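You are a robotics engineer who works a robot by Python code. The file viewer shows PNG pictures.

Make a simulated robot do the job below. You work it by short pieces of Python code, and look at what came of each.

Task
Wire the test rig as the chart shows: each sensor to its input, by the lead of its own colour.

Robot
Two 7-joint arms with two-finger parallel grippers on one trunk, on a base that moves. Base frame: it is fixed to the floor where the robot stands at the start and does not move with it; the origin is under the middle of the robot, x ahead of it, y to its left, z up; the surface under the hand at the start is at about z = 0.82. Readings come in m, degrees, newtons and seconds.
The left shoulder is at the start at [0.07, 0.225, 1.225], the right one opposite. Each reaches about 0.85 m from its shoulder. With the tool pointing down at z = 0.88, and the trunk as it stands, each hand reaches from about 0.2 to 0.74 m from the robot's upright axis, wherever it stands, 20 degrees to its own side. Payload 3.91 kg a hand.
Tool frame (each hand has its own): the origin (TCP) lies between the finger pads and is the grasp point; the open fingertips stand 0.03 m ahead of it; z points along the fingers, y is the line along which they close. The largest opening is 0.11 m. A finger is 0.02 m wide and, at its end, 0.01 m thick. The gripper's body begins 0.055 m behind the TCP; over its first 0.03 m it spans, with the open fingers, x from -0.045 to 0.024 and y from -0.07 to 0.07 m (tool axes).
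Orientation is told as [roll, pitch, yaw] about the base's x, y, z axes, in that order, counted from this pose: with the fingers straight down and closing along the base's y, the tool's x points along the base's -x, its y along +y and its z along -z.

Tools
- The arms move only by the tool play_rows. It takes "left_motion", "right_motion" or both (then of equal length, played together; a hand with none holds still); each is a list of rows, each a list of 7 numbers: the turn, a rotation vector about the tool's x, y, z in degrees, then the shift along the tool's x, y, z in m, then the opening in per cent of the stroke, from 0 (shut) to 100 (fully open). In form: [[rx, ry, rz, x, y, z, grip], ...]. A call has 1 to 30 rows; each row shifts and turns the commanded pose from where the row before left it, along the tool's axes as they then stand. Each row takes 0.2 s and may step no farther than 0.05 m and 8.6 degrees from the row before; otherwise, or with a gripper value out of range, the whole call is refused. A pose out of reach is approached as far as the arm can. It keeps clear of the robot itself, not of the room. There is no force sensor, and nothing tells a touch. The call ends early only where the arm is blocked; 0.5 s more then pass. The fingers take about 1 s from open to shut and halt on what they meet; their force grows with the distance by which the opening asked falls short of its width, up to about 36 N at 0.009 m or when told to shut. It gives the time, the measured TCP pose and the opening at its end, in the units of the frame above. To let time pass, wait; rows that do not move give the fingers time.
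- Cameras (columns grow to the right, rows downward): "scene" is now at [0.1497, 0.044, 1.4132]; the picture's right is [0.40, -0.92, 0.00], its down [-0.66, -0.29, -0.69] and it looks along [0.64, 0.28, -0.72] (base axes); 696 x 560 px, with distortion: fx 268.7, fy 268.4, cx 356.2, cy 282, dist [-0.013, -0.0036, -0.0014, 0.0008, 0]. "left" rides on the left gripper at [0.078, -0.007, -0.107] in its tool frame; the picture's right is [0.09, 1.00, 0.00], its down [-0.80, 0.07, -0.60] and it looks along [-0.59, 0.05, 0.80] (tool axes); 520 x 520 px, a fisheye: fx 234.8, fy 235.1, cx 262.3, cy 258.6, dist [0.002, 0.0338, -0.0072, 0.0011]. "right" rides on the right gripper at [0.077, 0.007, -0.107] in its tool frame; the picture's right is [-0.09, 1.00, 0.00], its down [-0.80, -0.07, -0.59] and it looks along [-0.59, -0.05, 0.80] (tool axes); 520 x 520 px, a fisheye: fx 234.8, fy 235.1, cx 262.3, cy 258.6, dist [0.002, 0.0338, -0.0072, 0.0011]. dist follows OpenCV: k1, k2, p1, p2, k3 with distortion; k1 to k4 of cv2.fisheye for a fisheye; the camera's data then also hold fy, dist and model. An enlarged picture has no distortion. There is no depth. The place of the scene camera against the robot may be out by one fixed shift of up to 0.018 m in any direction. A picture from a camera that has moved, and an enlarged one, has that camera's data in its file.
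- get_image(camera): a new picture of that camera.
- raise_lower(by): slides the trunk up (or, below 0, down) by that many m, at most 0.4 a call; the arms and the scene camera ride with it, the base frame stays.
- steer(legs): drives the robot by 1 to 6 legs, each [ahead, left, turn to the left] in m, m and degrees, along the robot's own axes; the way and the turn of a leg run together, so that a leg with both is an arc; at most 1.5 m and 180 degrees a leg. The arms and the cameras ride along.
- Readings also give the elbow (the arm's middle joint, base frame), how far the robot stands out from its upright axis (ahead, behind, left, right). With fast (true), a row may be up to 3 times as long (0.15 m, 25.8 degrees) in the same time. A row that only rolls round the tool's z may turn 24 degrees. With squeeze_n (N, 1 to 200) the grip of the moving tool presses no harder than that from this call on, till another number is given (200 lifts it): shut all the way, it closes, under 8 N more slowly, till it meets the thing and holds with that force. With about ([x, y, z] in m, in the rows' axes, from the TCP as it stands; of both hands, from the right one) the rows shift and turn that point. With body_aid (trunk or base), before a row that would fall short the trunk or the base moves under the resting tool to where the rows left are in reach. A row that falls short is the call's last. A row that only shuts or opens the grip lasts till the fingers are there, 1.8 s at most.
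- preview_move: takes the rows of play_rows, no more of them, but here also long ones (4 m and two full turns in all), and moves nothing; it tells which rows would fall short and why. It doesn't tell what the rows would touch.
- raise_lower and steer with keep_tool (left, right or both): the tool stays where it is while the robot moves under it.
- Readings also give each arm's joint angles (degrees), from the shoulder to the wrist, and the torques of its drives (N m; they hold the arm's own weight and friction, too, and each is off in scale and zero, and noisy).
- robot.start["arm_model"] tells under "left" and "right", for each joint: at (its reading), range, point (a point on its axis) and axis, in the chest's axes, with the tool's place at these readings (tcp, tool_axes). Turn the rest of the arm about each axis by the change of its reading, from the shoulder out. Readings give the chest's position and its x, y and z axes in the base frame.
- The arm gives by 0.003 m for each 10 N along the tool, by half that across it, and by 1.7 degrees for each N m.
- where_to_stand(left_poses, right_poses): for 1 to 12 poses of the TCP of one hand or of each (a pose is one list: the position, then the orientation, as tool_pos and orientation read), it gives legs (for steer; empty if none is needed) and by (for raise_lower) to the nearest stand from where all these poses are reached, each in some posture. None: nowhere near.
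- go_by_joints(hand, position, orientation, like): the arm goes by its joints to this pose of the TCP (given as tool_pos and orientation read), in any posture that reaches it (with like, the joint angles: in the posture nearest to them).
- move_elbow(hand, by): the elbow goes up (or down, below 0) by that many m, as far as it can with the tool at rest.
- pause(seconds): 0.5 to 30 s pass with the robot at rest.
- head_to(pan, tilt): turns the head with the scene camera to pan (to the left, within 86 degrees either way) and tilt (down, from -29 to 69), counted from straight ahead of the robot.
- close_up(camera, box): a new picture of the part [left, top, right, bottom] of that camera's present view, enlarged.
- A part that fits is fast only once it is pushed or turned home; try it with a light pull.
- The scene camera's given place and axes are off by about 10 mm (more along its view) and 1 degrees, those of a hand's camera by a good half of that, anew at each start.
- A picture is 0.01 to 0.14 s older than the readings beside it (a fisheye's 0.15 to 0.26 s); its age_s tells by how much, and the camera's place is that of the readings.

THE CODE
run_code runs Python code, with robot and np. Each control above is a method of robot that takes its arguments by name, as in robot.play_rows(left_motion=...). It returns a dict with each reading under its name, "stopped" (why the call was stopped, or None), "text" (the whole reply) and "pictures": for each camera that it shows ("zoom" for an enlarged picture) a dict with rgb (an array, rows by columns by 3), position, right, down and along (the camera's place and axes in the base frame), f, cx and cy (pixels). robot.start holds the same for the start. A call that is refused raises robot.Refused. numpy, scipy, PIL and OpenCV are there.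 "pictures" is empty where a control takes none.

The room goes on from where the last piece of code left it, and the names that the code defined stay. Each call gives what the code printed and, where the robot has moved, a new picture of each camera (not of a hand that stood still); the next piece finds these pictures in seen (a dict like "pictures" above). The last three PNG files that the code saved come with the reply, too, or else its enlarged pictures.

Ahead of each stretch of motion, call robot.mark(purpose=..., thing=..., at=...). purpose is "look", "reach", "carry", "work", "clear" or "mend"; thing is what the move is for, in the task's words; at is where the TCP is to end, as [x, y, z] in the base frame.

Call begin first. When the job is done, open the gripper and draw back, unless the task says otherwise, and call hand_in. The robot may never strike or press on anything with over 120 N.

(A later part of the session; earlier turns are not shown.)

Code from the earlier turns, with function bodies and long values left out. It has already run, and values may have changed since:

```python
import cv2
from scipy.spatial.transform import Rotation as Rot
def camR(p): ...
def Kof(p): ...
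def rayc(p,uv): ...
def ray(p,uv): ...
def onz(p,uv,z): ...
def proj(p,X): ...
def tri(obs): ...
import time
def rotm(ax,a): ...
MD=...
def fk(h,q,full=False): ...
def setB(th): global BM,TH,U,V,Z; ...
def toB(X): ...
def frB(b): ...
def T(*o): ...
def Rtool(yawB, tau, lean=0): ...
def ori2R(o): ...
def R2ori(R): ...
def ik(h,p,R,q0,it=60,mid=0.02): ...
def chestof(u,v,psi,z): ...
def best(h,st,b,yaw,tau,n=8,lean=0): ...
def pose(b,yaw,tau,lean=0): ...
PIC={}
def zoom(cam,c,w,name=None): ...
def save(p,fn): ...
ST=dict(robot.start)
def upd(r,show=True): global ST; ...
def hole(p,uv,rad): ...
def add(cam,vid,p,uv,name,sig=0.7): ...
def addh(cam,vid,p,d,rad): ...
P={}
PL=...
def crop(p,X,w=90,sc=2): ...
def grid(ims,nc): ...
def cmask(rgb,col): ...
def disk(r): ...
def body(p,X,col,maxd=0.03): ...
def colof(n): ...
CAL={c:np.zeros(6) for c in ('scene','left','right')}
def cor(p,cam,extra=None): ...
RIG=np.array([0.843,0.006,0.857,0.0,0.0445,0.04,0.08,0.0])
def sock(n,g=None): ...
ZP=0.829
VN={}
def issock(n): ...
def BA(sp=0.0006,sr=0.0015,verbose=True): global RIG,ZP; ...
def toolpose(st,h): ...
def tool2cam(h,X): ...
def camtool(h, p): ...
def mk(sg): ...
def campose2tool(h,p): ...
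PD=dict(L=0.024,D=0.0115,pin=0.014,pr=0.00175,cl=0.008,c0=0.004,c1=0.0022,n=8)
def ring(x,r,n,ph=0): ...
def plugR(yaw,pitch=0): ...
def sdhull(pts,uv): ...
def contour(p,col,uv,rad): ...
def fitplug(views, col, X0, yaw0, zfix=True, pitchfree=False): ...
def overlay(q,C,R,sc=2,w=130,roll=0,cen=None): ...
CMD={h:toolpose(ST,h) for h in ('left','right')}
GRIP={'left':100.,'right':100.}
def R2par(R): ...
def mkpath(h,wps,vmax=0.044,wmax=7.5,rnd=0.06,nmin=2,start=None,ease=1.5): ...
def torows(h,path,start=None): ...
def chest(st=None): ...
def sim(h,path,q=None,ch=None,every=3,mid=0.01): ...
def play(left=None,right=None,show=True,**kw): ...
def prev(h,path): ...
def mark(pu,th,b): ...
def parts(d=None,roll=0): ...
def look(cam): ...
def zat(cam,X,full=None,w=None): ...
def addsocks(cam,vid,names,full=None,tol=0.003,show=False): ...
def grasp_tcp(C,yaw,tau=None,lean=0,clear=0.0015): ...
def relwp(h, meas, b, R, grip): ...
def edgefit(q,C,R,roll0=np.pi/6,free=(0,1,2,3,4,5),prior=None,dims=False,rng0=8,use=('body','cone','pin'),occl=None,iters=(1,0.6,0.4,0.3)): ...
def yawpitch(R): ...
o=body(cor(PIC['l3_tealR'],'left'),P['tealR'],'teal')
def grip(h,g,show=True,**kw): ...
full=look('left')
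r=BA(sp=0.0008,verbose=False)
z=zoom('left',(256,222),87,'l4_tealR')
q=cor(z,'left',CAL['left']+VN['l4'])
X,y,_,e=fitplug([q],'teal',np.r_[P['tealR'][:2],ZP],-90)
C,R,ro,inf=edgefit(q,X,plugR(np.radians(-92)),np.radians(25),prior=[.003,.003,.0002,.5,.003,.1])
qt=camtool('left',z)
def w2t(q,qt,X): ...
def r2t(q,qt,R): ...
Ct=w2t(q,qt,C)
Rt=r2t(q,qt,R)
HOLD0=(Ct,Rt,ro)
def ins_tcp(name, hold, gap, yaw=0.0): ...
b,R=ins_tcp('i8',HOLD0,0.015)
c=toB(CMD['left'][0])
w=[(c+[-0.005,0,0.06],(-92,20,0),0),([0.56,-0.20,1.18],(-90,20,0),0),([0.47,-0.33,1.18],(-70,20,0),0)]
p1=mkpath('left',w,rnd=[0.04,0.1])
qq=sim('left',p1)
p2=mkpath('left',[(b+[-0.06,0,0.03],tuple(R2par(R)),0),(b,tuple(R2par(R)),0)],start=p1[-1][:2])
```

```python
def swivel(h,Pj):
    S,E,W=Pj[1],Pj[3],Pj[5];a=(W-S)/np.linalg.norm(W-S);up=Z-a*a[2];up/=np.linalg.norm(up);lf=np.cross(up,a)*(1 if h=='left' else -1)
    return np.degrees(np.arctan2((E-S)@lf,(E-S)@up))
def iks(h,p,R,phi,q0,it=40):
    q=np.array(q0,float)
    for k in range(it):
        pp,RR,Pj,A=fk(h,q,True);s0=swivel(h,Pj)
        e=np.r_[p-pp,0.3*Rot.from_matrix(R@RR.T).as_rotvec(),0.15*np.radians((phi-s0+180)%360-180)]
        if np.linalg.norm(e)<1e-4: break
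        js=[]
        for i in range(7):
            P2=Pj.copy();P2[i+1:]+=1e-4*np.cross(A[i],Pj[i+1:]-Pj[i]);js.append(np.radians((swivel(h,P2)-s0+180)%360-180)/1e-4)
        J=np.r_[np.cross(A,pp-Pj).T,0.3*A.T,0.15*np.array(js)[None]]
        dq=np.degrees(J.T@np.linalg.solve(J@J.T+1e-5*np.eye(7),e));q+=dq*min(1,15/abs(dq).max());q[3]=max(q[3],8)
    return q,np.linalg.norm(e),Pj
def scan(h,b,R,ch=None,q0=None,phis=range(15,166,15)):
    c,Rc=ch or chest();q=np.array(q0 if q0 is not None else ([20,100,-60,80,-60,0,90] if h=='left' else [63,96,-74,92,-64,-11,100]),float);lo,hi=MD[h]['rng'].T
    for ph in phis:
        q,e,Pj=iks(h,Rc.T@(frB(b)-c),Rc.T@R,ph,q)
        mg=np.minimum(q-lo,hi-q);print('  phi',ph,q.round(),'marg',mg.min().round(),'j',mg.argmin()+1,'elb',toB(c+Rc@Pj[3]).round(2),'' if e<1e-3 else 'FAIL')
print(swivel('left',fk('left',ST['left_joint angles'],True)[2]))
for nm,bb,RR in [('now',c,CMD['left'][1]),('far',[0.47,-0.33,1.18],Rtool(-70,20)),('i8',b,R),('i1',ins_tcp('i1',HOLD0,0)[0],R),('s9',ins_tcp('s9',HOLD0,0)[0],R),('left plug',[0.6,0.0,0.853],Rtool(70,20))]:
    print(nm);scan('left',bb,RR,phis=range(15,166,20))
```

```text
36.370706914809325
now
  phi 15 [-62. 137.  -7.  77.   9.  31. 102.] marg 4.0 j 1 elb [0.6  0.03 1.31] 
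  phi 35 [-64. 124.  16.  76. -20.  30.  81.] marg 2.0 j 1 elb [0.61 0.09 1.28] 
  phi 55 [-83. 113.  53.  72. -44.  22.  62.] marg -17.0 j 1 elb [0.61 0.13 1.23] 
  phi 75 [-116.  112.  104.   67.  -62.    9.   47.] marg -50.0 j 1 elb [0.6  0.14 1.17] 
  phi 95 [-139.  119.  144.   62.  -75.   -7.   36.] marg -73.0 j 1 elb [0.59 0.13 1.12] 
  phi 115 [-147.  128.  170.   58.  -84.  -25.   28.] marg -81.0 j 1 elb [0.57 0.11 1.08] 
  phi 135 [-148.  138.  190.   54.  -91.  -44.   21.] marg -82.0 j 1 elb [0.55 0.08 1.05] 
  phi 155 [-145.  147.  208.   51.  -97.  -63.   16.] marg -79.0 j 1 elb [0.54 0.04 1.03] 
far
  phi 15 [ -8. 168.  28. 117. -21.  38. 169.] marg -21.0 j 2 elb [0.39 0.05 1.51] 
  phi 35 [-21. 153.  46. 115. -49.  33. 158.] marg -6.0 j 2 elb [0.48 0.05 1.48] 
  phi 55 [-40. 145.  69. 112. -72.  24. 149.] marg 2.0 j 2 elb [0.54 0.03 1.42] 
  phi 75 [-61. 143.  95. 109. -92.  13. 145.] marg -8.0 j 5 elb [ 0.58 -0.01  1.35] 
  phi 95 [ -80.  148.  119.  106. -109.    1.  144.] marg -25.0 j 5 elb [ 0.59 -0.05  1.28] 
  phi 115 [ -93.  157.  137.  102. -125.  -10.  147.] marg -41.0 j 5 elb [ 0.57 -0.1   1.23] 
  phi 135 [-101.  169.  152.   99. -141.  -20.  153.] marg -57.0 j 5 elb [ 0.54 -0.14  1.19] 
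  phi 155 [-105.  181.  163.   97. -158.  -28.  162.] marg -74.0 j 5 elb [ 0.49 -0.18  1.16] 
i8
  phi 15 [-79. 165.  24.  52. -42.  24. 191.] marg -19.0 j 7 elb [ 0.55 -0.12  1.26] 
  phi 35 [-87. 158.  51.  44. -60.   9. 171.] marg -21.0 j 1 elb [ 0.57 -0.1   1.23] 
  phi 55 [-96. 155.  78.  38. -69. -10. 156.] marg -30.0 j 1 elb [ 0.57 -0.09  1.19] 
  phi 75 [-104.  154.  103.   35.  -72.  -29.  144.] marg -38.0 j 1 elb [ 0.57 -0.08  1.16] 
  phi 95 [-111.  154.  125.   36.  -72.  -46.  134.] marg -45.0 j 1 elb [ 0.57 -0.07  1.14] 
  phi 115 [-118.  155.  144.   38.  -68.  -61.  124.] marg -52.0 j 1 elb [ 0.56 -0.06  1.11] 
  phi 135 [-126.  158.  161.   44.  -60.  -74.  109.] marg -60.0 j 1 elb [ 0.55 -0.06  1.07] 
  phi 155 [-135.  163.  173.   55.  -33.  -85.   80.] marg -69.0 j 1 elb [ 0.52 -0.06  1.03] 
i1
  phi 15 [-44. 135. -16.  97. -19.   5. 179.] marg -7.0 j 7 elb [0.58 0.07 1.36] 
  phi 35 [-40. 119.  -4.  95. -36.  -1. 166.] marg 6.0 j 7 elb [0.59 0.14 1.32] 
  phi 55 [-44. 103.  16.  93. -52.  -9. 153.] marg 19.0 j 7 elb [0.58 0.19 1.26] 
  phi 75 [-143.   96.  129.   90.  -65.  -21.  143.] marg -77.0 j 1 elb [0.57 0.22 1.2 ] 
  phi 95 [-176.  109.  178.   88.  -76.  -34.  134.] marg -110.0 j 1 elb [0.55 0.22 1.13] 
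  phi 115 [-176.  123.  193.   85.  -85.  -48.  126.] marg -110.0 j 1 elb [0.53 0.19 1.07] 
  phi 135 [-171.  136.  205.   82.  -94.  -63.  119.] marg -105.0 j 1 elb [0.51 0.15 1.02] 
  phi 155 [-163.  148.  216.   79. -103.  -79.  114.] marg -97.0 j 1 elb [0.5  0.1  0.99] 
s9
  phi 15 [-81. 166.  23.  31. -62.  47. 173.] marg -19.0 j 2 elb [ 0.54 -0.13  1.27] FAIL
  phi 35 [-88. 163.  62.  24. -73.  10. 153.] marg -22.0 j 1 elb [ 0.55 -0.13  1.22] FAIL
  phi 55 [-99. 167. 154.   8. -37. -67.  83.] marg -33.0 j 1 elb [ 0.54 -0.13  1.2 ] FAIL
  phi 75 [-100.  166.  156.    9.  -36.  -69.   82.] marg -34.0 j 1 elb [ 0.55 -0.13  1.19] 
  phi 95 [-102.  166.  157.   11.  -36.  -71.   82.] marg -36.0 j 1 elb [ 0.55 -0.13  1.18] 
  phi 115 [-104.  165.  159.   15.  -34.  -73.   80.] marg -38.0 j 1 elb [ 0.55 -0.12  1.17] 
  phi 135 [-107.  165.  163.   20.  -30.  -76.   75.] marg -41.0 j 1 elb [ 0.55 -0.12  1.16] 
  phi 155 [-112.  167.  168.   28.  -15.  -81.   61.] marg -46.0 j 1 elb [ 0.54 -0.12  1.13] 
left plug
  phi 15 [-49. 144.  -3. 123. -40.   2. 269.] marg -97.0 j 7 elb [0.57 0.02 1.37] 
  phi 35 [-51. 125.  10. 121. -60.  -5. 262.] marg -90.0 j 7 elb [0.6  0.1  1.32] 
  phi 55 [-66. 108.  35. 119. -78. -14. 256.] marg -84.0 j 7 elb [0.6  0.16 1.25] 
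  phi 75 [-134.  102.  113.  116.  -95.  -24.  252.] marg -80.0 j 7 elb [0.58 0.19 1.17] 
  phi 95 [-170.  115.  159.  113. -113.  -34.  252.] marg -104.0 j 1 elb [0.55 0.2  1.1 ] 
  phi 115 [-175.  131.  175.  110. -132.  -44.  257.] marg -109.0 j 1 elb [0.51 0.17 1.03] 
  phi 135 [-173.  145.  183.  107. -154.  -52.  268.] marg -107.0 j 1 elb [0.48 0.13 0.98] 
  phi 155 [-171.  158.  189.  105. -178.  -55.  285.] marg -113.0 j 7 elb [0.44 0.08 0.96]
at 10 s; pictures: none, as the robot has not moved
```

```python
def jline(h,qa,qb,n=10,ch=None):
    c_,Rc=ch or chest()
    for t in np.linspace(0,1,n+1):
        q=np.array(qa)*(1-t)+np.array(qb)*t;p,R_,Pj,A=fk(h,q,True)
        print('  ',round(t,1),toB(c_+Rc@p).round(2),'z axis',toB(Rc@R_[:,2]).round(2),'yaw',R2par(Rc@R_).round(),'elb',toB(c_+Rc@Pj[3]).round(2))
def solve(h,b,R,phi,q0=None,ch=None):
    c_,Rc=ch or chest();q0=q0 if q0 is not None else [110,45,-110,90,-60,10,110]
    q,e,Pj=iks(h,Rc.T@(frB(b)-c_),Rc.T@R,phi,q0,it=80);assert e<1e-3;return q
c=toB(CMD['left'][0])
for up in ([0.76,-0.12,1.0],[0.70,-0.10,1.10]):
    p1=mkpath('left',[(c+[-0.005,0,0.06],(-92,20,0),0),(up,(-90,20,0),0)],rnd=0.04);qa=sim('left',p1,every=99)
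    for far,yw,ph in (([0.50,-0.30,1.16],-70,52),([0.55,-0.16,1.15],-80,55)):
        qb=solve('left',far,Rtool(yw,20),ph);print(qb.round());jline('left',qa,qb)
```

```text
5 [ 0.76 -0.12  1.  ] [-21. 119.  -1.  96. -41.  30.  78.] elb [0.56 0.17 1.35] 0.0
[ 149.   40. -124.  118.  -64.   25.  148.]
   0.0 [ 0.76 -0.12  1.  ] z axis [ 0.   -0.34 -0.94] yaw [-90.  20.   0.] elb [0.56 0.17 1.35]
   0.1 [ 0.76 -0.1   1.01] z axis [-0.01 -0.44 -0.9 ] yaw [-78.  26.  -6.] elb [0.55 0.21 1.33]
   0.2 [ 0.74 -0.11  1.  ] z axis [-0.06 -0.55 -0.83] yaw [-71.  30. -16.] elb [0.54 0.24 1.29]
   0.3 [ 0.7  -0.15  1.  ] z axis [-0.15 -0.64 -0.76] yaw [-69.  33. -26.] elb [0.55 0.24 1.25]
   0.4 [ 0.66 -0.2   1.01] z axis [-0.26 -0.68 -0.68] yaw [-71.  34. -34.] elb [0.56 0.22 1.21]
   0.5 [ 0.6  -0.26  1.04] z axis [-0.37 -0.67 -0.64] yaw [-76.  34. -39.] elb [0.58 0.19 1.2 ]
   0.6 [ 0.55 -0.3   1.07] z axis [-0.44 -0.61 -0.66] yaw [-80.  32. -39.] elb [0.6  0.15 1.21]
   0.7 [ 0.5  -0.32  1.1 ] z axis [-0.44 -0.53 -0.72] yaw [-83.  28. -35.] elb [0.61 0.11 1.25]
   0.8 [ 0.47 -0.33  1.12] z axis [-0.34 -0.45 -0.83] yaw [-82.  23. -26.] elb [0.6  0.08 1.3 ]
   0.9 [ 0.47 -0.32  1.13] z axis [-0.15 -0.38 -0.91] yaw [-78.  20. -14.] elb [0.58 0.06 1.36]
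   1.0 [ 0.5  -0.3   1.16] z axis [ 0.12 -0.32 -0.94] yaw [-70.  20.  -0.] elb [0.54 0.07 1.42]
[ 193.   52. -171.  134.  -54.   34.  123.]
   0.0 [ 0.76 -0.12  1.  ] z axis [ 0.   -0.34 -0.94] yaw [-90.  20.   0.] elb [0.56 0.17 1.35]
   0.1 [ 0.75 -0.09  1.01] z axis [-0.01 -0.45 -0.89] yaw [-81.  26.  -5.] elb [0.54 0.22 1.33]
   0.2 [ 0.72 -0.1   1.01] z axis [-0.08 -0.56 -0.82] yaw [-77.  32. -14.] elb [0.53 0.25 1.29]
   0.3 [ 0.68 -0.14  1.01] z axis [-0.19 -0.66 -0.73] yaw [-80.  38. -23.] elb [0.54 0.26 1.26]
   0.4 [ 0.62 -0.2   1.02] z axis [-0.32 -0.69 -0.65] yaw [-87.  42. -29.] elb [0.55 0.24 1.23]
   0.5 [ 0.57 -0.24  1.05] z axis [-0.43 -0.66 -0.62] yaw [-95.  44. -31.] elb [0.57 0.21 1.22]
   0.6 [ 0.52 -0.26  1.08] z axis [-0.48 -0.57 -0.66] yaw [-101.   41.  -29.] elb [0.59 0.18 1.24]
   0.7 [ 0.49 -0.26  1.09] z axis [-0.45 -0.48 -0.75] yaw [-103.   35.  -24.] elb [0.59 0.16 1.29]
   0.8 [ 0.49 -0.24  1.11] z axis [-0.32 -0.41 -0.85] yaw [-100.   27.  -16.] elb [0.57 0.16 1.34]
   0.9 [ 0.51 -0.21  1.12] z axis [-0.14 -0.36 -0.92] yaw [-92.  21.  -8.] elb [0.53 0.18 1.39]
   1.0 [ 0.55 -0.16  1.15] z axis [ 0.06 -0.34 -0.94] yaw [-80.  20.  -0.] elb [0.48 0.22 1.41]
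8 [ 0.7 -0.1  1.1] [  8. 121. -10. 109. -56.  35.  80.] elb [0.51 0.22 1.38] 0.0
[ 149.   40. -124.  118.  -64.   25.  148.]
   0.0 [ 0.7 -0.1  1.1] z axis [-0.   -0.34 -0.94] yaw [-90.  20.  -0.] elb [0.51 0.22 1.38]
   0.1 [ 0.69 -0.1   1.09] z axis [-0.05 -0.46 -0.88] yaw [-81.  27.  -8.] elb [0.51 0.25 1.34]
   0.2 [ 0.68 -0.12  1.08] z axis [-0.12 -0.57 -0.81] yaw [-77.  32. -17.] elb [0.52 0.26 1.29]
   0.3 [ 0.65 -0.16  1.07] z axis [-0.21 -0.63 -0.74] yaw [-77.  35. -25.] elb [0.54 0.25 1.25]
   0.4 [ 0.61 -0.21  1.08] z axis [-0.31 -0.65 -0.69] yaw [-80.  36. -31.] elb [0.56 0.23 1.23]
   0.5 [ 0.57 -0.25  1.09] z axis [-0.39 -0.63 -0.67] yaw [-83.  35. -34.] elb [0.58 0.19 1.22]
   0.6 [ 0.53 -0.29  1.11] z axis [-0.42 -0.57 -0.7 ] yaw [-85.  32. -34.] elb [0.6  0.15 1.23]
   0.7 [ 0.49 -0.31  1.12] z axis [-0.4  -0.5  -0.77] yaw [-85.  27. -30.] elb [0.61 0.11 1.27]
   0.8 [ 0.47 -0.31  1.13] z axis [-0.3  -0.43 -0.85] yaw [-83.  23. -22.] elb [0.6  0.09 1.31]
   0.9 [ 0.47 -0.31  1.14] z axis [-0.12 -0.37 -0.92] yaw [-78.  20. -12.] elb [0.58 0.07 1.37]
   1.0 [ 0.5  -0.3   1.16] z axis [ 0.12 -0.32 -0.94] yaw [-70.  20.  -0.] elb [0.54 0.07 1.42]
[ 193.   52. -171.  134.  -54.   34.  123.]
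   0.0 [ 0.7 -0.1  1.1] z axis [-0.   -0.34 -0.94] yaw [-90.  20.  -0.] elb [0.51 0.22 1.38]
   0.1 [ 0.69 -0.09  1.09] z axis [-0.06 -0.47 -0.88] yaw [-84.  28.  -7.] elb [0.51 0.26 1.34]
   0.2 [ 0.66 -0.11  1.08] z axis [-0.15 -0.59 -0.8 ] yaw [-83.  34. -15.] elb [0.51 0.28 1.29]
   0.3 [ 0.62 -0.15  1.07] z axis [-0.26 -0.65 -0.71] yaw [-87.  40. -22.] elb [0.53 0.27 1.25]
   0.4 [ 0.58 -0.2   1.08] z axis [-0.37 -0.66 -0.66] yaw [-94.  43. -26.] elb [0.55 0.25 1.23]
   0.5 [ 0.53 -0.23  1.1 ] z axis [-0.45 -0.61 -0.65] yaw [-101.   43.  -27.] elb [0.57 0.22 1.23]
   0.6 [ 0.49 -0.25  1.11] z axis [-0.47 -0.53 -0.7 ] yaw [-104.   39.  -25.] elb [0.58 0.19 1.26]
   0.7 [ 0.48 -0.24  1.11] z axis [-0.42 -0.45 -0.79] yaw [-104.   33.  -20.] elb [0.58 0.17 1.3 ]
   0.8 [ 0.48 -0.23  1.12] z axis [-0.29 -0.39 -0.87] yaw [-100.   26.  -14.] elb [0.56 0.17 1.34]
   0.9 [ 0.51 -0.2   1.13] z axis [-0.12 -0.35 -0.93] yaw [-92.  21.  -7.] elb [0.53 0.19 1.39]
   1.0 [ 0.55 -0.16  1.15] z axis [ 0.06 -0.34 -0.94] yaw [-80.  20.  -0.] elb [0.48 0.22 1.41]
at 10 s; pictures: none, as the robot has not moved
```

```python
def trail(free,pts,Lc=0.385):
    f=np.array(free[:2],float);out=[]
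    pts=np.array(pts);pp=np.concatenate([np.linspace(a,b,10) for a,b in zip(pts[:-1],pts[1:])])
    d0=None
    for p in pp:
        h=p[2]-0.027-0.826;r=np.sqrt(max(Lc**2-h*h,0.0001));d=f-p[:2];n=np.linalg.norm(d)
        if n>r: f=p[:2]+d/n*r;d0=d
    return f.round(3),None if d0 is None else round(np.degrees(np.arctan2(d0[1],d0[0])))
up=[0.64,-0.09,1.14];far=[0.48,-0.31,1.18]
p1=mkpath('left',[(c+[-0.005,0,0.06],(-92,20,0),0),(up,(-90,20,0),0)],rnd=0.04);qa=sim('left',p1,every=99)
qb=solve('left',far,Rtool(-70,20),55);print(qb.round());jline('left',qa,qb,5)
print(trail(PL['tealL'],[c,up,[0.55,-0.24,1.12],[0.46,-0.31,1.15],far]))
mark('carry','teal lead, plug to input 8',ins_tcp('i8',HOLD0,0.0)[0])
r=play(left=p1)
time.sleep(0.5);z=zoom('left',(256,222),87);z=zoom('scene',(290,270),240)
```

```text
9 [ 0.64 -0.09  1.14] [ 23. 125. -13. 121. -60.  38.  86.] elb [0.48 0.25 1.39] 0.0
[ 144.   39. -114.  116.  -71.   26.  149.]
   0.0 [ 0.64 -0.09  1.14] z axis [-0.   -0.34 -0.94] yaw [-90.  20.   0.] elb [0.48 0.25 1.39]
   0.2 [ 0.63 -0.12  1.12] z axis [-0.14 -0.57 -0.81] yaw [-80.  32. -16.] elb [0.51 0.28 1.29]
   0.4 [ 0.58 -0.2   1.12] z axis [-0.32 -0.64 -0.7 ] yaw [-82.  36. -30.] elb [0.56 0.23 1.23]
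   0.6 [ 0.51 -0.27  1.14] z axis [-0.41 -0.56 -0.73] yaw [-85.  31. -32.] elb [0.6  0.15 1.24]
   0.8 [ 0.46 -0.31  1.16] z axis [-0.27 -0.42 -0.86] yaw [-82.  22. -21.] elb [0.6  0.08 1.32]
   1.0 [ 0.48 -0.31  1.18] z axis [ 0.12 -0.32 -0.94] yaw [-70.  20.  -0.] elb [0.54 0.05 1.42]
(array([ 0.593, -0.141]), 56)
t 12.1 stopped None
  left B [ 0.6363 -0.0913  1.1398] ori [  0.     -20.     -89.9846] w 0.0104 q [24.7, 125.7, -13.7, 122.3, -59.2, 38.1, 87.8] elb [0.4756 0.2548 1.3885]
  robot B [ 0.099  -0.0283] -51.2 chest z 1.2252
   left meas-cmd mm [-3.7 -1.3 -0.2] deg [0.   0.   0.02]
at 12 s; pictures: scene, left, 114_zoom.png, 115_zoom.png
```

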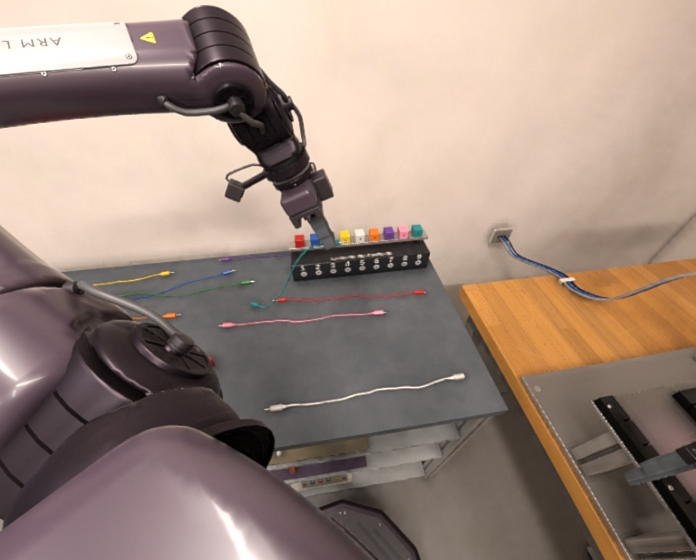

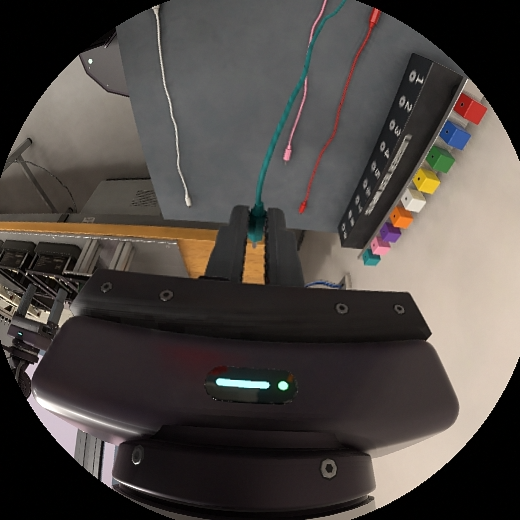

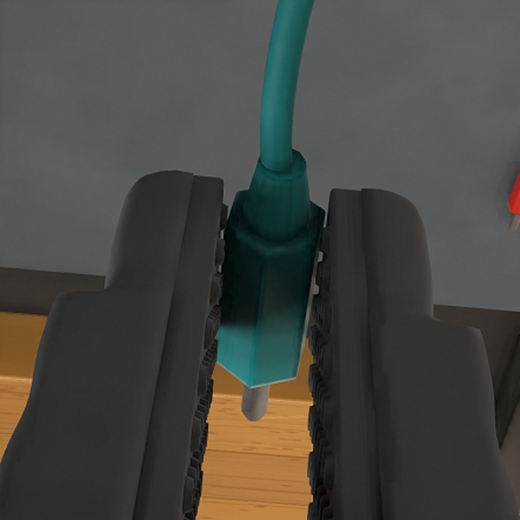

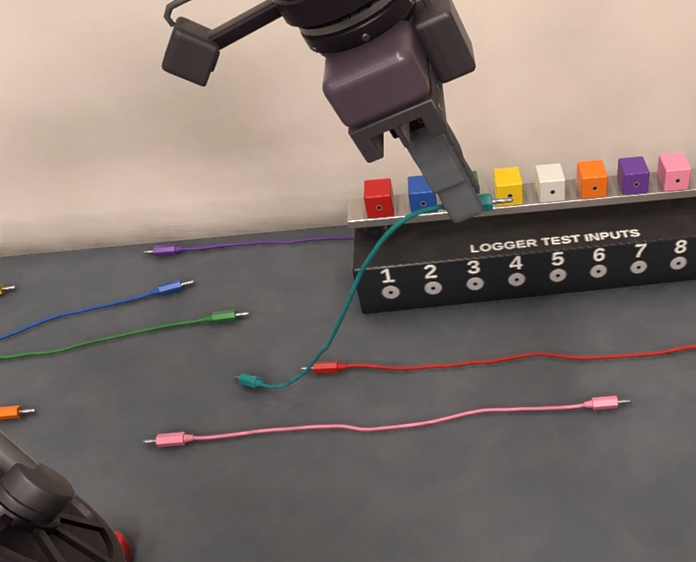

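```python
full=look('left');addsocks('left','l5',[a+str(k) for a in 'is' for k in range(1,10)],full,tol=0.004)
for n in ('pinkR','whiteR','redR'):
    z=zat('left',P[n],full);o=body(cor(z,'left'),P[n],colof(n))
    if o is not None: add('left','l5',z,o[0],n,2.0)
r=BA(sp=0.0008);print(VN['l5'])
PIC['s5_hold']=zoom('scene',(335,240),116)
Rf=Rtool(-70,20)
r=upd(robot.go_by_joints(hand='left',position=[float(x) for x in frB(far)],orientation=[float(x) for x in R2ori(Rf)],like=[float(x) for x in qb]));print(r['text'])
CMD['left']=(frB(far),Rf)
save(PIC['s5_hold'],'a.png')
```

```text
l5 [('i2', array([-0.2, -1.5])), ('i3', array([-0.3, -1.6])), ('i4', array([-0.6, -1.6])), ('i5', array([-1.1, -1.7])), ('i6', array([-1.1, -1.7])), ('i7', array([-1.6, -1.8])), ('i8', array([-1.5, -1.8])), ('i9', array([-1.6, -1.6])), ('s2', array([-0. , -0.9])), ('s3', array([-0.5, -1.1])), ('s4', array([-0.8, -1.1])), ('s5', array([-1., -1.])), ('s6', array([-1., -1.])), ('s7', array([-1.4, -1.3])), ('s8', array([-1.5, -1.1])), ('s9', array([-1.9, -1.5]))]
scene [ 0.5978 -0.563  -0.2965] [6.0734 7.482  5.1174] sd [0.15 0.12 0.1 ] [1.5 2.1 1.3]
left [-0.1544 -0.1978 -0.4751] [3.8549 5.84   3.2175] sd [0.07 0.1  0.11] [0.4 0.3 0.7]
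right [-0.4948 -0.3606 -0.5756] [-0.239  -5.838  -2.5239] sd [0.12 0.14 0.12] [1.3 1.5 1.5]
RIG [ 0.8478 -0.0169  0.8496  0.0016  0.045   0.0399  0.082  -0.    ] sd [0.0006 0.0007 0.0008 0.002  0.0001 0.0002 0.0002 0.0001]
ZP 0.8255740020978533 0.0008596064430845851 rms 0.7209122964245637
big [('s0', 'greenR', array([-4.9,  0.3])), ('s0', 'purpleL', array([-4.5,  0.3])), ('r0', 'whiteR', array([ 3.5, -0.9])), ('s1', 'orangeR', array([-5.8,  0.9]))]
[-0.0008  0.0007 -0.0002  0.0002  0.      0.0003]
Traceback (most recent call last):
  File "code29", line 9, in <module>
    r=upd(robot.go_by_joints(hand='left',position=[float(x) for x in frB(far)],orientation=[float(x) for x in R2ori(Rf)],like=[float(x) for x in qb]));print(r['text'])
          ~~~~~~~~~~~~~~~~~~^^^^^^^^^^^^^^^^^^^^^^^^^^^^^^^^^^^^^^^^^^^^^^^^^^^^^^^^^^^^^^^^^^^^^^^^^^^^^^^^^^^^^^^^^^^^^^^^^^^^^^^^^^^^^^^^^^^^^^^^^
Refused: it found no way there; nothing moved
at 12 s; pictures: scene, 135_zoom.png, 136_zoom.png, 137_zoom.png
```

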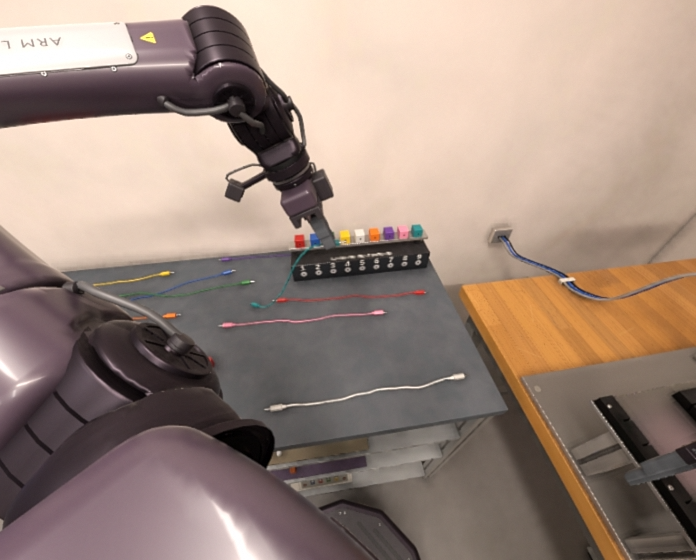

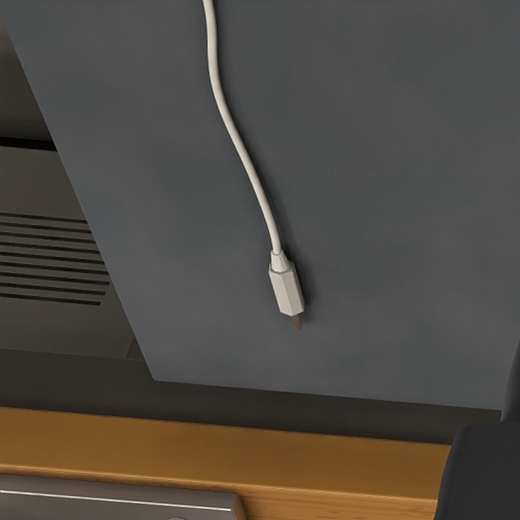

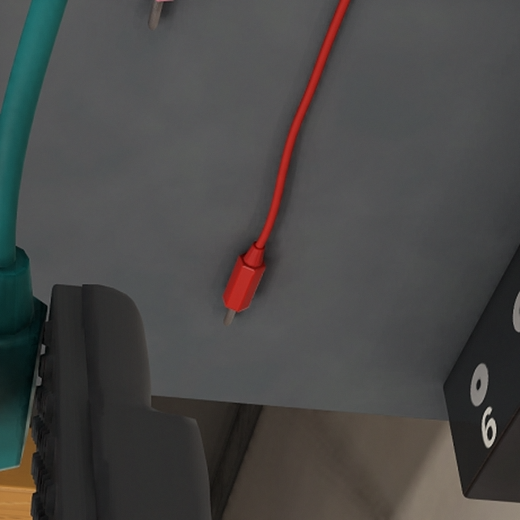

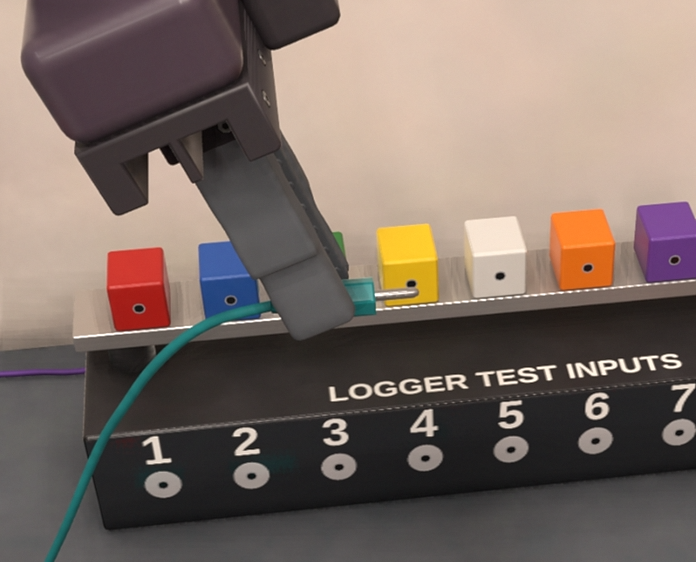

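```python
qa=np.array(ST['left_joint angles']);c_,Rc=chest();lo,hi=MD['left']['rng'].T
def jstats(qa,qb,h='left'):
    c_,Rc=chest();F=[fk(h,qa*(1-t)+qb*t) for t in np.linspace(0,1,21)];Pp=np.array([f[0] for f in F])
    d=Pp[-1]-Pp[0];t=np.clip((Pp-Pp[0])@d/max(d@d,1e-9),0,1);dev=np.linalg.norm(Pp-Pp[0]-t[:,None]*d,axis=1).max()
    return round(dev,3),round(min(Pp[0,2],Pp[-1,2])-Pp[:,2].min(),3),round(max(np.degrees(np.arccos(f[1][:,2]@F[0][1][:,2])) for f in F))
CANDS=[]
for b_ in ([0.50,-0.30,1.16],[0.53,-0.30,1.14],[0.56,-0.28,1.12],[0.58,-0.22,1.12],[0.62,-0.16,1.12],[0.64,-0.10,1.13]):
    for yw in (-60,-90):
        for ph in (55,65,75):
            q_=solve('left',b_,Rtool(yw,20),ph);mg=np.minimum(q_-lo,hi-q_).min()
            if mg>3: CANDS.append((b_,yw,ph,q_));print(b_,yw,ph,q_.round(),round(mg),jstats(qa,q_))
```

```text
[0.5, -0.3, 1.16] -60 55 [ 143.   40. -116.  117.  -72.   21.  157.] 12 (np.float64(0.036), np.float64(0.027), 29)
[0.5, -0.3, 1.16] -90 55 [ 148.   44. -125.  117.  -61.   29.  126.] 22 (np.float64(0.034), np.float64(0.022), 34)
[0.5, -0.3, 1.16] -90 65 [ 136.   47. -110.  115.  -72.   24.  122.] 12 (np.float64(0.034), np.float64(0.024), 29)
[0.53, -0.3, 1.14] -60 55 [ 142.   42. -122.  115.  -69.   19.  153.] 15 (np.float64(0.043), np.float64(0.036), 28)
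[0.53, -0.3, 1.14] -60 65 [ 131.   45. -108.  114.  -79.   14.  150.] 5 (np.float64(0.042), np.float64(0.04), 23)
[0.53, -0.3, 1.14] -90 55 [ 147.   45. -130.  114.  -58.   27.  121.] 17 (np.float64(0.043), np.float64(0.03), 33)
[0.53, -0.3, 1.14] -90 65 [ 135.   49. -115.  113.  -70.   22.  117.] 14 (np.float64(0.035), np.float64(0.033), 28)
[0.53, -0.3, 1.14] -90 75 [122.  51. -98. 111. -80.  17. 115.] 4 (np.float64(0.04), np.float64(0.035), 23)
[0.56, -0.28, 1.12] -60 55 [ 145.   46. -130.  117.  -65.   17.  148.] 17 (np.float64(0.055), np.float64(0.027), 27)
[0.56, -0.28, 1.12] -60 65 [ 134.   50. -115.  116.  -75.   12.  145.] 9 (np.float64(0.041), np.float64(0.031), 22)
[0.56, -0.28, 1.12] -90 55 [ 150.   48. -138.  115.  -55.   26.  116.] 9 (np.float64(0.056), np.float64(0.021), 33)
[0.56, -0.28, 1.12] -90 65 [ 138.   54. -122.  114.  -67.   22.  112.] 17 (np.float64(0.035), np.float64(0.024), 27)
[0.56, -0.28, 1.12] -90 75 [ 123.   57. -103.  112.  -77.   16.  109.] 7 (np.float64(0.039), np.float64(0.026), 22)
[0.58, -0.22, 1.12] -60 65 [ 151.   59. -132.  123.  -72.   15.  141.] 12 (np.float64(0.05), np.float64(0.029), 23)
[0.58, -0.22, 1.12] -90 65 [ 157.   61. -141.  120.  -65.   25.  107.] 6 (np.float64(0.051), np.float64(0.024), 28)
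[0.58, -0.22, 1.12] -90 75 [ 140.   67. -120.  119.  -75.   20.  104.] 9 (np.float64(0.035), np.float64(0.025), 22)
[0.62, -0.16, 1.12] -60 75 [ 165.   71. -144.  123.  -79.   15.  127.] 3 (np.float64(0.057), np.float64(0.034), 20)
at 12 s; pictures: none, as the robot has not moved
```

```python
order=[2,6,4,7,9,11,12,15,13]
for i in order:
    b_,yw,ph,q_=CANDS[i];Rf=Rtool(yw,20)
    try:
        r=upd(robot.go_by_joints(hand='left',position=[float(x) for x in frB(b_)],orientation=[float(x) for x in R2ori(Rf)],like=[float(x) for x in q_]));print(i,r['text'])
        CMD['left']=(frB(b_),Rf);break
    except robot.Refused as e: print(i,e)
save(look('scene'),'a.png')
```

```text
2 it found no way there; nothing moved
6 it found no way there; nothing moved
4 it found no way there; nothing moved
7 it found no way there; nothing moved
9 it found no way there; nothing moved
11 it found no way there; nothing moved
12 it found no way there; nothing moved
15 it found no way there; nothing moved
13 it found no way there; nothing moved
at 12 s; pictures: scene, a.png
```

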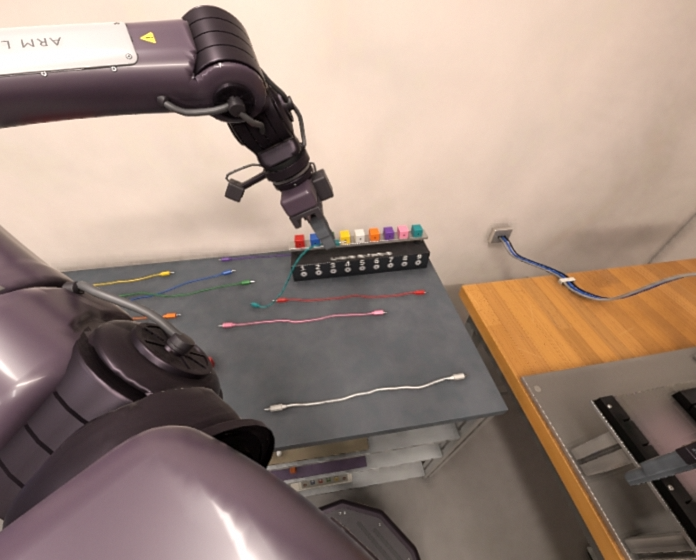

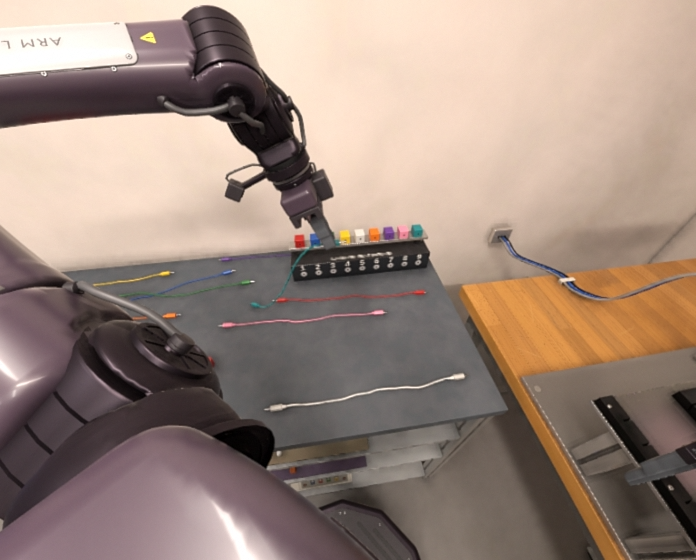

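```python
try:
    p,R=CMD['left']
    r=upd(robot.go_by_joints(hand='left',position=[float(x) for x in p],orientation=[float(x) for x in R2ori(R)],like=ST['left_joint angles']));print(r['text'])
except robot.Refused as e: print(e)
scan('left',toB(CMD['left'][0]),CMD['left'][1],q0=ST['left_joint angles'],phis=range(40,111,5))
```

```text
t 13.4 stopped None
  left B [ 0.639  -0.0904  1.1386] ori [  0.     -20.     -89.9846] w 0.0104 q [24.6, 124.7, -13.3, 121.7, -60.5, 37.7, 87.0] elb [0.4756 0.2571 1.3818]
  robot B [ 0.099  -0.0283] -51.2 chest z 1.2252
t: 13.4
left_tool_pos: [0.6288, 0.1455, 1.1386]
left_orientation: [0.0, -20.0, -68.9]
left_grip_width: 0.0104
left_joint angles: [24.6, 124.7, -13.3, 121.7, -60.5, 37.7, 87.0]
left_joint torques: [5.58, 10.0, 6.48, -4.2, 0.71, -0.07, 0.08]
left_elbow: [0.3513, 0.411, 1.3818]
right_tool_pos: [0.3026, -0.2906, 1.111]
right_orientation: [-0.1, -0.1, -63.9]
right_grip_width: 0.1101
right_joint angles: [147.1, 45.7, -115.4, 136.5, -74.3, 38.8, -148.6]
right_joint torques: [10.88, -2.54, 5.57, -7.91, -0.05, -0.01, 0.18]
right_elbow: [0.0586, -0.4608, 1.4059]
trunk travel left (down, up): [-0.72, 0.22]
robot x, y, heading: [0.1026, 0.0092, -30.1]
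stands out: [0.428, 0.265, 0.553, 0.5]
chest position: [0.1024, 0.0091, 1.2252]
chest axes: [[0.8667, -0.4988, -0.0025], [0.4988, 0.8667, -0.001], [0.0027, -0.0004, 1.0]]
head pan, tilt: [42.1, 45.1]
  phi 40 [ 16. 144. -22. 123. -31.  44.  97.] marg 3.0 j 2 elb [0.42 0.21 1.46] 
  phi 45 [ 18. 140. -19. 122. -38.  43.  94.] marg 7.0 j 2 elb [0.44 0.23 1.44] 
  phi 50 [ 20. 135. -17. 122. -45.  42.  92.] marg 12.0 j 2 elb [0.45 0.24 1.43] 
  phi 55 [ 21. 130. -15. 121. -52.  40.  89.] marg 17.0 j 2 elb [0.46 0.25 1.41] 
  phi 60 [ 22. 126. -13. 121. -59.  38.  87.] marg 21.0 j 2 elb [0.48 0.25 1.39] 
  phi 65 [ 24. 121. -11. 120. -65.  36.  85.] marg 19.0 j 5 elb [0.49 0.26 1.37] 
  phi 70 [ 25. 116.  -9. 119. -71.  34.  84.] marg 13.0 j 5 elb [0.5  0.26 1.35] 
  phi 75 [ 26. 112.  -7. 119. -76.  32.  82.] marg 8.0 j 5 elb [0.51 0.26 1.33] 
  phi 80 [ 26. 107.  -4. 118. -82.  29.  81.] marg 2.0 j 5 elb [0.52 0.26 1.31] 
  phi 85 [ 27. 103.  -1. 117. -87.  27.  80.] marg -3.0 j 5 elb [0.53 0.25 1.29] 
  phi 90 [ 26.  98.   3. 116. -92.  24.  79.] marg -8.0 j 5 elb [0.54 0.25 1.27] 
  phi 95 [ 20.  94.  11. 115. -97.  21.  79.] marg -13.0 j 5 elb [0.55 0.24 1.26] 
  phi 100 [ -81.   91.  115.  115. -101.   19.   79.] marg -17.0 j 5 elb [0.56 0.23 1.24] 
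  phi 105 [-133.   95.  170.  114. -106.   16.   79.] marg -67.0 j 1 elb [0.57 0.22 1.22] 
  phi 110 [-137.   99.  176.  113. -110.   13.   79.] marg -71.0 j 1 elb [0.57 0.21 1.21]
at 13 s; pictures: scene
```

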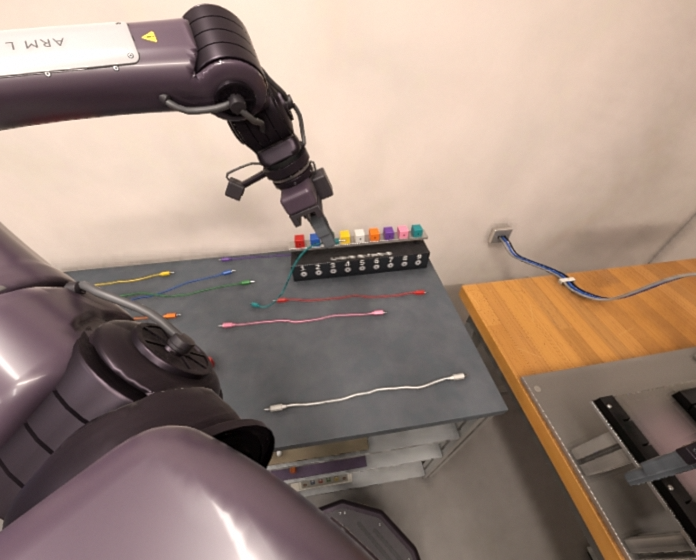

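```python
def simq(h,path,q,ch=None,mid=0.01):
    c_,Rc=ch or chest();lo,hi=MD[h]['rng'].T;worst=0;mg=99;ez=9;Q=[]
    for p,R,g in path:
        q,e,Pj=ik(h,Rc.T@(p-c_),Rc.T@R,q,it=14,mid=mid);worst=max(worst,e);mg=min(mg,np.minimum(q-lo,hi-q).min());ez=min(ez,(c_+Rc@Pj[3])[2]);Q.append(q)
    return q,worst,mg,ez,np.array(Q)
b8,R8=ins_tcp('i8',HOLD0,0.015);a8=tuple(R2par(R8))
qn=np.array(ST['left_joint angles']);cur=toB(CMD['left'][0])
res=[]
for ph in (62,78):
    q0=solve('left',cur,CMD['left'][1],ph,q0=qn)
    for m1 in ([0.56,-0.12,1.10],[0.52,-0.15,1.05],[0.55,-0.2,1.12]):
        for tau,lean in ((20,0),(40,-30),(50,0),(20,-40),(5,20)):
            w=[(m1,(-85,tau,lean),0),([0.48,-0.30,1.12],(-70,25,-10),0),(b8+[-0.08,0,0.04],a8,0),(b8,a8,0)]
            q,e,mg,ez,Q=simq('left',mkpath('left',w),q0)
            print(ph,m1,tau,lean,q.round(),round(e,3),round(mg),'min q2',Q[:,1].min().round())
for psi,v0,z in ((-65,-0.10,1.225),(-65,-0.10,1.12),(-75,-0.03,1.12),(-75,-0.10,1.225),(-75,-0.10,1.12),(-85,-0.03,1.225)):
    print(psi,v0,z);scan('left',b8,R8,ch=chestof(0.1,v0,psi,z),q0=[-40,125,20,70,-50,5,160],phis=(25,35,45,55))
```

```text
62 [0.56, -0.12, 1.1] 20 0 [-66. 147.  45.  57. -56.   9. 172.] 0.249 0 min q2 118.0
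62 [0.56, -0.12, 1.1] 40 -30 [ 77.  26. -81.  35. -72. -26. 146.] 0.012 0 min q2 26.0
62 [0.56, -0.12, 1.1] 50 0 [ 77.  26. -81.  35. -72. -26. 146.] 0.021 0 min q2 26.0
62 [0.56, -0.12, 1.1] 20 -40 [-66. 147.  45.  57. -56.   9. 172.] 0.249 0 min q2 108.0
62 [0.56, -0.12, 1.1] 5 20 [-66. 147.  45.  57. -56.   9. 172.] 0.249 0 min q2 124.0
62 [0.52, -0.15, 1.05] 20 0 [-66. 147.  45.  57. -56.   9. 172.] 0.249 0 min q2 116.0
62 [0.52, -0.15, 1.05] 40 -30 [ 77.  26. -81.  35. -72. -26. 146.] 0.01 0 min q2 26.0
62 [0.52, -0.15, 1.05] 50 0 [ 77.  26. -81.  35. -72. -26. 146.] 0.075 0 min q2 26.0
62 [0.52, -0.15, 1.05] 20 -40 [-66. 147.  45.  57. -56.   9. 172.] 0.249 0 min q2 105.0
62 [0.52, -0.15, 1.05] 5 20 [-66. 147.  45.  57. -56.   9. 172.] 0.249 0 min q2 124.0
62 [0.55, -0.2, 1.12] 20 0 [-66. 147.  45.  57. -56.   9. 172.] 0.249 0 min q2 122.0
62 [0.55, -0.2, 1.12] 40 -30 [-66. 147.  45.  57. -56.   9. 172.] 0.249 0 min q2 98.0
62 [0.55, -0.2, 1.12] 50 0 [ 77.  26. -81.  35. -72. -26. 146.] 0.011 0 min q2 26.0
62 [0.55, -0.2, 1.12] 20 -40 [-66. 147.  45.  57. -56.   9. 172.] 0.249 0 min q2 115.0
62 [0.55, -0.2, 1.12] 5 20 [-66. 147.  45.  57. -56.   9. 172.] 0.249 0 min q2 124.0
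78 [0.56, -0.12, 1.1] 20 0 [-66. 147.  45.  57. -56.   9. 172.] 0.249 0 min q2 112.0
78 [0.56, -0.12, 1.1] 40 -30 [ 77.  26. -81.  35. -72. -26. 146.] 0.011 0 min q2 26.0
78 [0.56, -0.12, 1.1] 50 0 [ 77.  26. -81.  35. -72. -26. 146.] 0.019 0 min q2 26.0
78 [0.56, -0.12, 1.1] 20 -40 [-66. 147.  45.  57. -56.   9. 172.] 0.249 0 min q2 106.0
78 [0.56, -0.12, 1.1] 5 20 [-66. 147.  45.  57. -56.   9. 172.] 0.249 0 min q2 113.0
78 [0.52, -0.15, 1.05] 20 0 [-66. 147.  45.  57. -56.   9. 172.] 0.249 0 min q2 110.0
78 [0.52, -0.15, 1.05] 40 -30 [ 77.  26. -81.  35. -72. -26. 146.] 0.009 0 min q2 26.0
78 [0.52, -0.15, 1.05] 50 0 [ 77.  26. -81.  35. -72. -26. 146.] 0.073 0 min q2 26.0
78 [0.52, -0.15, 1.05] 20 -40 [-66. 147.  45.  57. -56.   9. 172.] 0.249 0 min q2 102.0
78 [0.52, -0.15, 1.05] 5 20 [-66. 147.  45.  57. -56.   9. 172.] 0.249 0 min q2 112.0
78 [0.55, -0.2, 1.12] 20 0 [-66. 147.  45.  57. -56.   9. 172.] 0.249 0 min q2 112.0
78 [0.55, -0.2, 1.12] 40 -30 [ 77.  26. -81.  35. -72. -26. 146.] 0.008 0 min q2 26.0
78 [0.55, -0.2, 1.12] 50 0 [ 77.  26. -81.  35. -72. -26. 146.] 0.011 0 min q2 26.0
78 [0.55, -0.2, 1.12] 20 -40 [-66. 147.  45.  57. -56.   9. 172.] 0.249 0 min q2 112.0
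78 [0.55, -0.2, 1.12] 5 20 [-66. 147.  45.  57. -56.   9. 172.] 0.249 0 min q2 113.0
-65 -0.1 1.225
  phi 25 [-57. 134.   9.  85. -39.   7. 190.] marg -18.0 j 7 elb [ 0.61 -0.15  1.32] 
  phi 35 [-61. 127.  20.  83. -47.   2. 184.] marg -12.0 j 7 elb [ 0.62 -0.12  1.3 ] 
  phi 45 [-67. 121.  33.  82. -55.  -3. 177.] marg -5.0 j 7 elb [ 0.63 -0.1   1.28] 
  phi 55 [-77. 115.  51.  80. -61.  -9. 171.] marg -11.0 j 1 elb [ 0.63 -0.08  1.25] 
-65 -0.1 1.12
  phi 25 [-39. 138.   0.  91. -44.  16. 190.] marg -18.0 j 7 elb [ 0.58 -0.12  1.28] 
  phi 35 [-40. 131.  10.  89. -54.  11. 183.] marg -11.0 j 7 elb [ 0.6  -0.1   1.26] 
  phi 45 [-44. 123.  21.  87. -62.   5. 178.] marg -6.0 j 7 elb [ 0.61 -0.08  1.23] 
  phi 55 [-51. 117.  35.  86. -70.  -1. 173.] marg -1.0 j 7 elb [ 0.62 -0.07  1.2 ] 
-75 -0.03 1.12
  phi 25 [-36. 134.  -5.  87. -46.  17. 190.] marg -18.0 j 7 elb [ 0.58 -0.12  1.28] 
  phi 35 [-37. 126.   4.  85. -56.  12. 184.] marg -12.0 j 7 elb [ 0.6  -0.09  1.25] 
  phi 45 [-40. 119.  15.  83. -64.   6. 178.] marg -6.0 j 7 elb [ 0.62 -0.08  1.22] 
  phi 55 [-46. 113.  30.  81. -72.  -1. 173.] marg -1.0 j 7 elb [ 0.63 -0.07  1.19] 
-75 -0.1 1.225
  phi 25 [-41. 123. -10.  91. -36.   4. 189.] marg -17.0 j 7 elb [ 0.61 -0.16  1.34] 
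  phi 35 [-39. 116.  -4.  90. -45.   0. 182.] marg -10.0 j 7 elb [ 0.62 -0.13  1.31] 
  phi 45 [-40. 108.   4.  89. -52.  -5. 176.] marg -4.0 j 7 elb [ 0.63 -0.11  1.29] 
  phi 55 [-45. 101.  18.  87. -59. -11. 171.] marg 1.0 j 7 elb [ 0.63 -0.09  1.26] 
-75 -0.1 1.12
  phi 25 [-22. 132. -21.  97. -41.  14. 188.] marg -16.0 j 7 elb [ 0.58 -0.14  1.3 ] 
  phi 35 [-18. 124. -16.  96. -51.   9. 182.] marg -10.0 j 7 elb [ 0.6  -0.11  1.27] 
  phi 45 [-14. 116. -11.  94. -60.   4. 177.] marg -5.0 j 7 elb [ 0.61 -0.09  1.24] 
  phi 55 [-12. 109.  -6.  93. -68.  -2. 173.] marg -1.0 j 7 elb [ 0.62 -0.07  1.21] 
-85 -0.03 1.225
  phi 25 [-36. 118. -17.  86. -38.   7. 190.] marg -18.0 j 7 elb [ 0.61 -0.15  1.33] 
  phi 35 [-32. 111. -12.  85. -47.   2. 183.] marg -11.0 j 7 elb [ 0.62 -0.13  1.3 ] 
  phi 45 [-28. 104.  -8.  83. -54.  -3. 176.] marg -4.0 j 7 elb [ 0.63 -0.1   1.28] 
  phi 55 [-24.  97.  -3.  81. -61.  -9. 171.] marg 1.0 j 7 elb [ 0.63 -0.09  1.25]
at 13 s; pictures: none, as the robot has not moved
```

```python
res=[];rng=np.random.default_rng(1)
for it in range(120):
    m1=[rng.uniform(.53,.6),rng.uniform(-.2,-.1),rng.uniform(1.08,1.15)];a1=(rng.uniform(-90,-70),rng.uniform(38,55),rng.uniform(-25,0))
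    m2=[rng.uniform(.47,.53),rng.uniform(-.36,-.28),rng.uniform(1.10,1.17)];a2=(rng.uniform(-75,-45),rng.uniform(30,50),rng.uniform(-20,5))
    m3=[0.66,-0.34,1.0];a3=(rng.uniform(-35,-10),rng.uniform(25,40),0)
    w=[(m1,a1,0),(m2,a2,0),(m3,a3,0),(b8+[-0.04,0,0.01],a8,0),(b8,a8,0)]
    pa=mkpath('left',w);q,e,mg,ez,Q=simq('left',pa,qn)
    if e<0.002: res.append((mg,w,pa,Q))
res.sort(key=lambda x:-x[0])
def prevlong(h,path):
    st=int(np.ceil(len(path)/30));pp=path[::-1][::st][::-1]
    return robot.preview_move(**{h+'_motion':torows(h,pp)})['text']
for mg,w,pa,Q in res[:6]:
    print(round(mg,1),len(pa),[(np.round(a,2).tolist(),np.round(b).tolist()) for a,b,_ in w[:3]],abs(np.diff(Q,axis=0)).max().round(),trail([0.75,0.12],[toB(p[0]) for p in pa]),prevlong('left',pa))
```

```text
0.0 21 [([0.53, -0.17, 1.13], [-87.0, 44.0, -4.0]), ([0.49, -0.34, 1.16], [-73.0, 47.0, -12.0]), ([0.66, -0.34, 1.0], [-30.0, 32.0, 0.0])] 31.0 (array([ 0.609, -0.1  ]), 64) every row is in reach
0.0 22 [([0.57, -0.11, 1.09], [-77.0, 40.0, -19.0]), ([0.52, -0.35, 1.15], [-73.0, 40.0, -4.0]), ([0.66, -0.34, 1.0], [-31.0, 37.0, 0.0])] 21.0 (array([ 0.629, -0.096]), 69) every row is in reach
at 13 s; pictures: scene
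```

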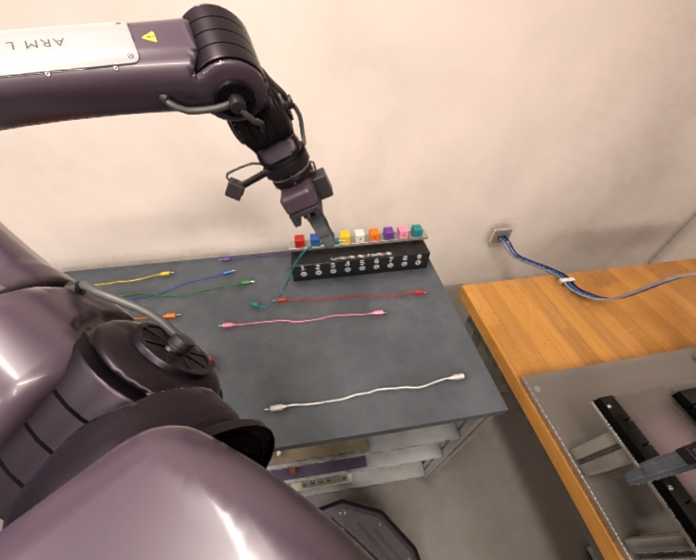

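```python
full=look('left');pm,Rm=campose2tool('left',full)
z=zoom('scene',(335,240),116);q=cor(z,'scene')
C=pm+Rm@HOLD0[0];R=Rm@HOLD0[1]
im=overlay(q,C,R,4,90,HOLD0[2]);uv0=np.round(proj(q,C))
for x in (-.01,.01):
    for y in (-.0155,.0155,-.0062):
        u=(proj(q,pm+Rm@[x,y,0.03])-uv0+90.5)*4;cv2.drawMarker(im,tuple(np.round(u).astype(int)),(255,0,0),cv2.MARKER_CROSS,9)
save(im,'a.png')
sc=look('scene');print('free plug',toB(onz(cor(sc,'scene'),(256,305),ZP)))
w=[([0.52,-0.16,1.14],(-87,45,-5),0),([0.465,-0.33,1.18],(-73,48,-12),0),([0.66,-0.34,1.0],(-30,32,0),0),(b8+[-0.04,0,0.01],a8,0),(b8,a8,0)]
pa=mkpath('left',w,vmax=0.04);sim('left',pa,every=2);print(prevlong('left',pa),trail([0.75,0.11],[toB(p[0]) for p in pa]))
```

```text
free plug [0.7638 0.1222 0.8256]
1 [ 0.611 -0.107  1.14 ] [ 33. 120. -18. 127. -58.  35.  93.] elb [0.48 0.27 1.36] 0.0
3 [ 0.546 -0.148  1.141] [ 54. 116. -33. 141. -48.  27. 108.] elb [0.47 0.3  1.31] 0.0
4 [ 0.521 -0.177  1.145] [ 55. 111. -32. 144. -47.  21. 116.] elb [0.49 0.29 1.3 ] 0.0054
5 [ 0.504 -0.211  1.152] [ 49.  97. -21. 144. -57.  12. 124.] elb [0.54 0.26 1.26] 0.006
7 [ 0.481 -0.282  1.168] [ 72.  63. -37. 137. -82.  -6. 138.] elb [0.61 0.11 1.2 ] 0.0
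9 [ 0.504 -0.332  1.144] [ 86.  54. -59. 128. -83. -19. 149.] elb [0.61 0.06 1.22] 0.0
11 [ 0.56  -0.335  1.092] [ 88.  53. -71. 120. -82. -26. 152.] elb [0.61 0.05 1.23] 0.0
13 [ 0.617 -0.338  1.04 ] [ 88.  49. -80. 107. -82. -31. 156.] elb [0.61 0.03 1.22] 0.0
15 [ 0.669 -0.338  0.988] [ 85.  44. -84.  91. -82. -32. 158.] elb [0.61 0.   1.21] 0.0
17 [ 0.712 -0.335  0.938] [ 80.  38. -82.  73. -81. -32. 159.] elb [ 0.6  -0.02  1.19] 0.0
19 [ 0.762 -0.332  0.888] [ 75.  30. -75.  48. -77. -32. 153.] elb [ 0.58 -0.06  1.16] 0.0
21 [ 0.794 -0.332  0.877] [ 73.  26. -68.  34. -72. -36. 140.] elb [ 0.57 -0.08  1.15] 0.0
left hand would fall short: row 5 (row 5: joint 4 at its end (1 is at the shoulder); short by 0.004 m and 1.0 degrees; another posture of the arm reaches the last pose; with body_aid the robot looks for a place from which the rows are in reach) (array([ 0.585, -0.119]), 63)
at 13 s; pictures: scene, a.png
```

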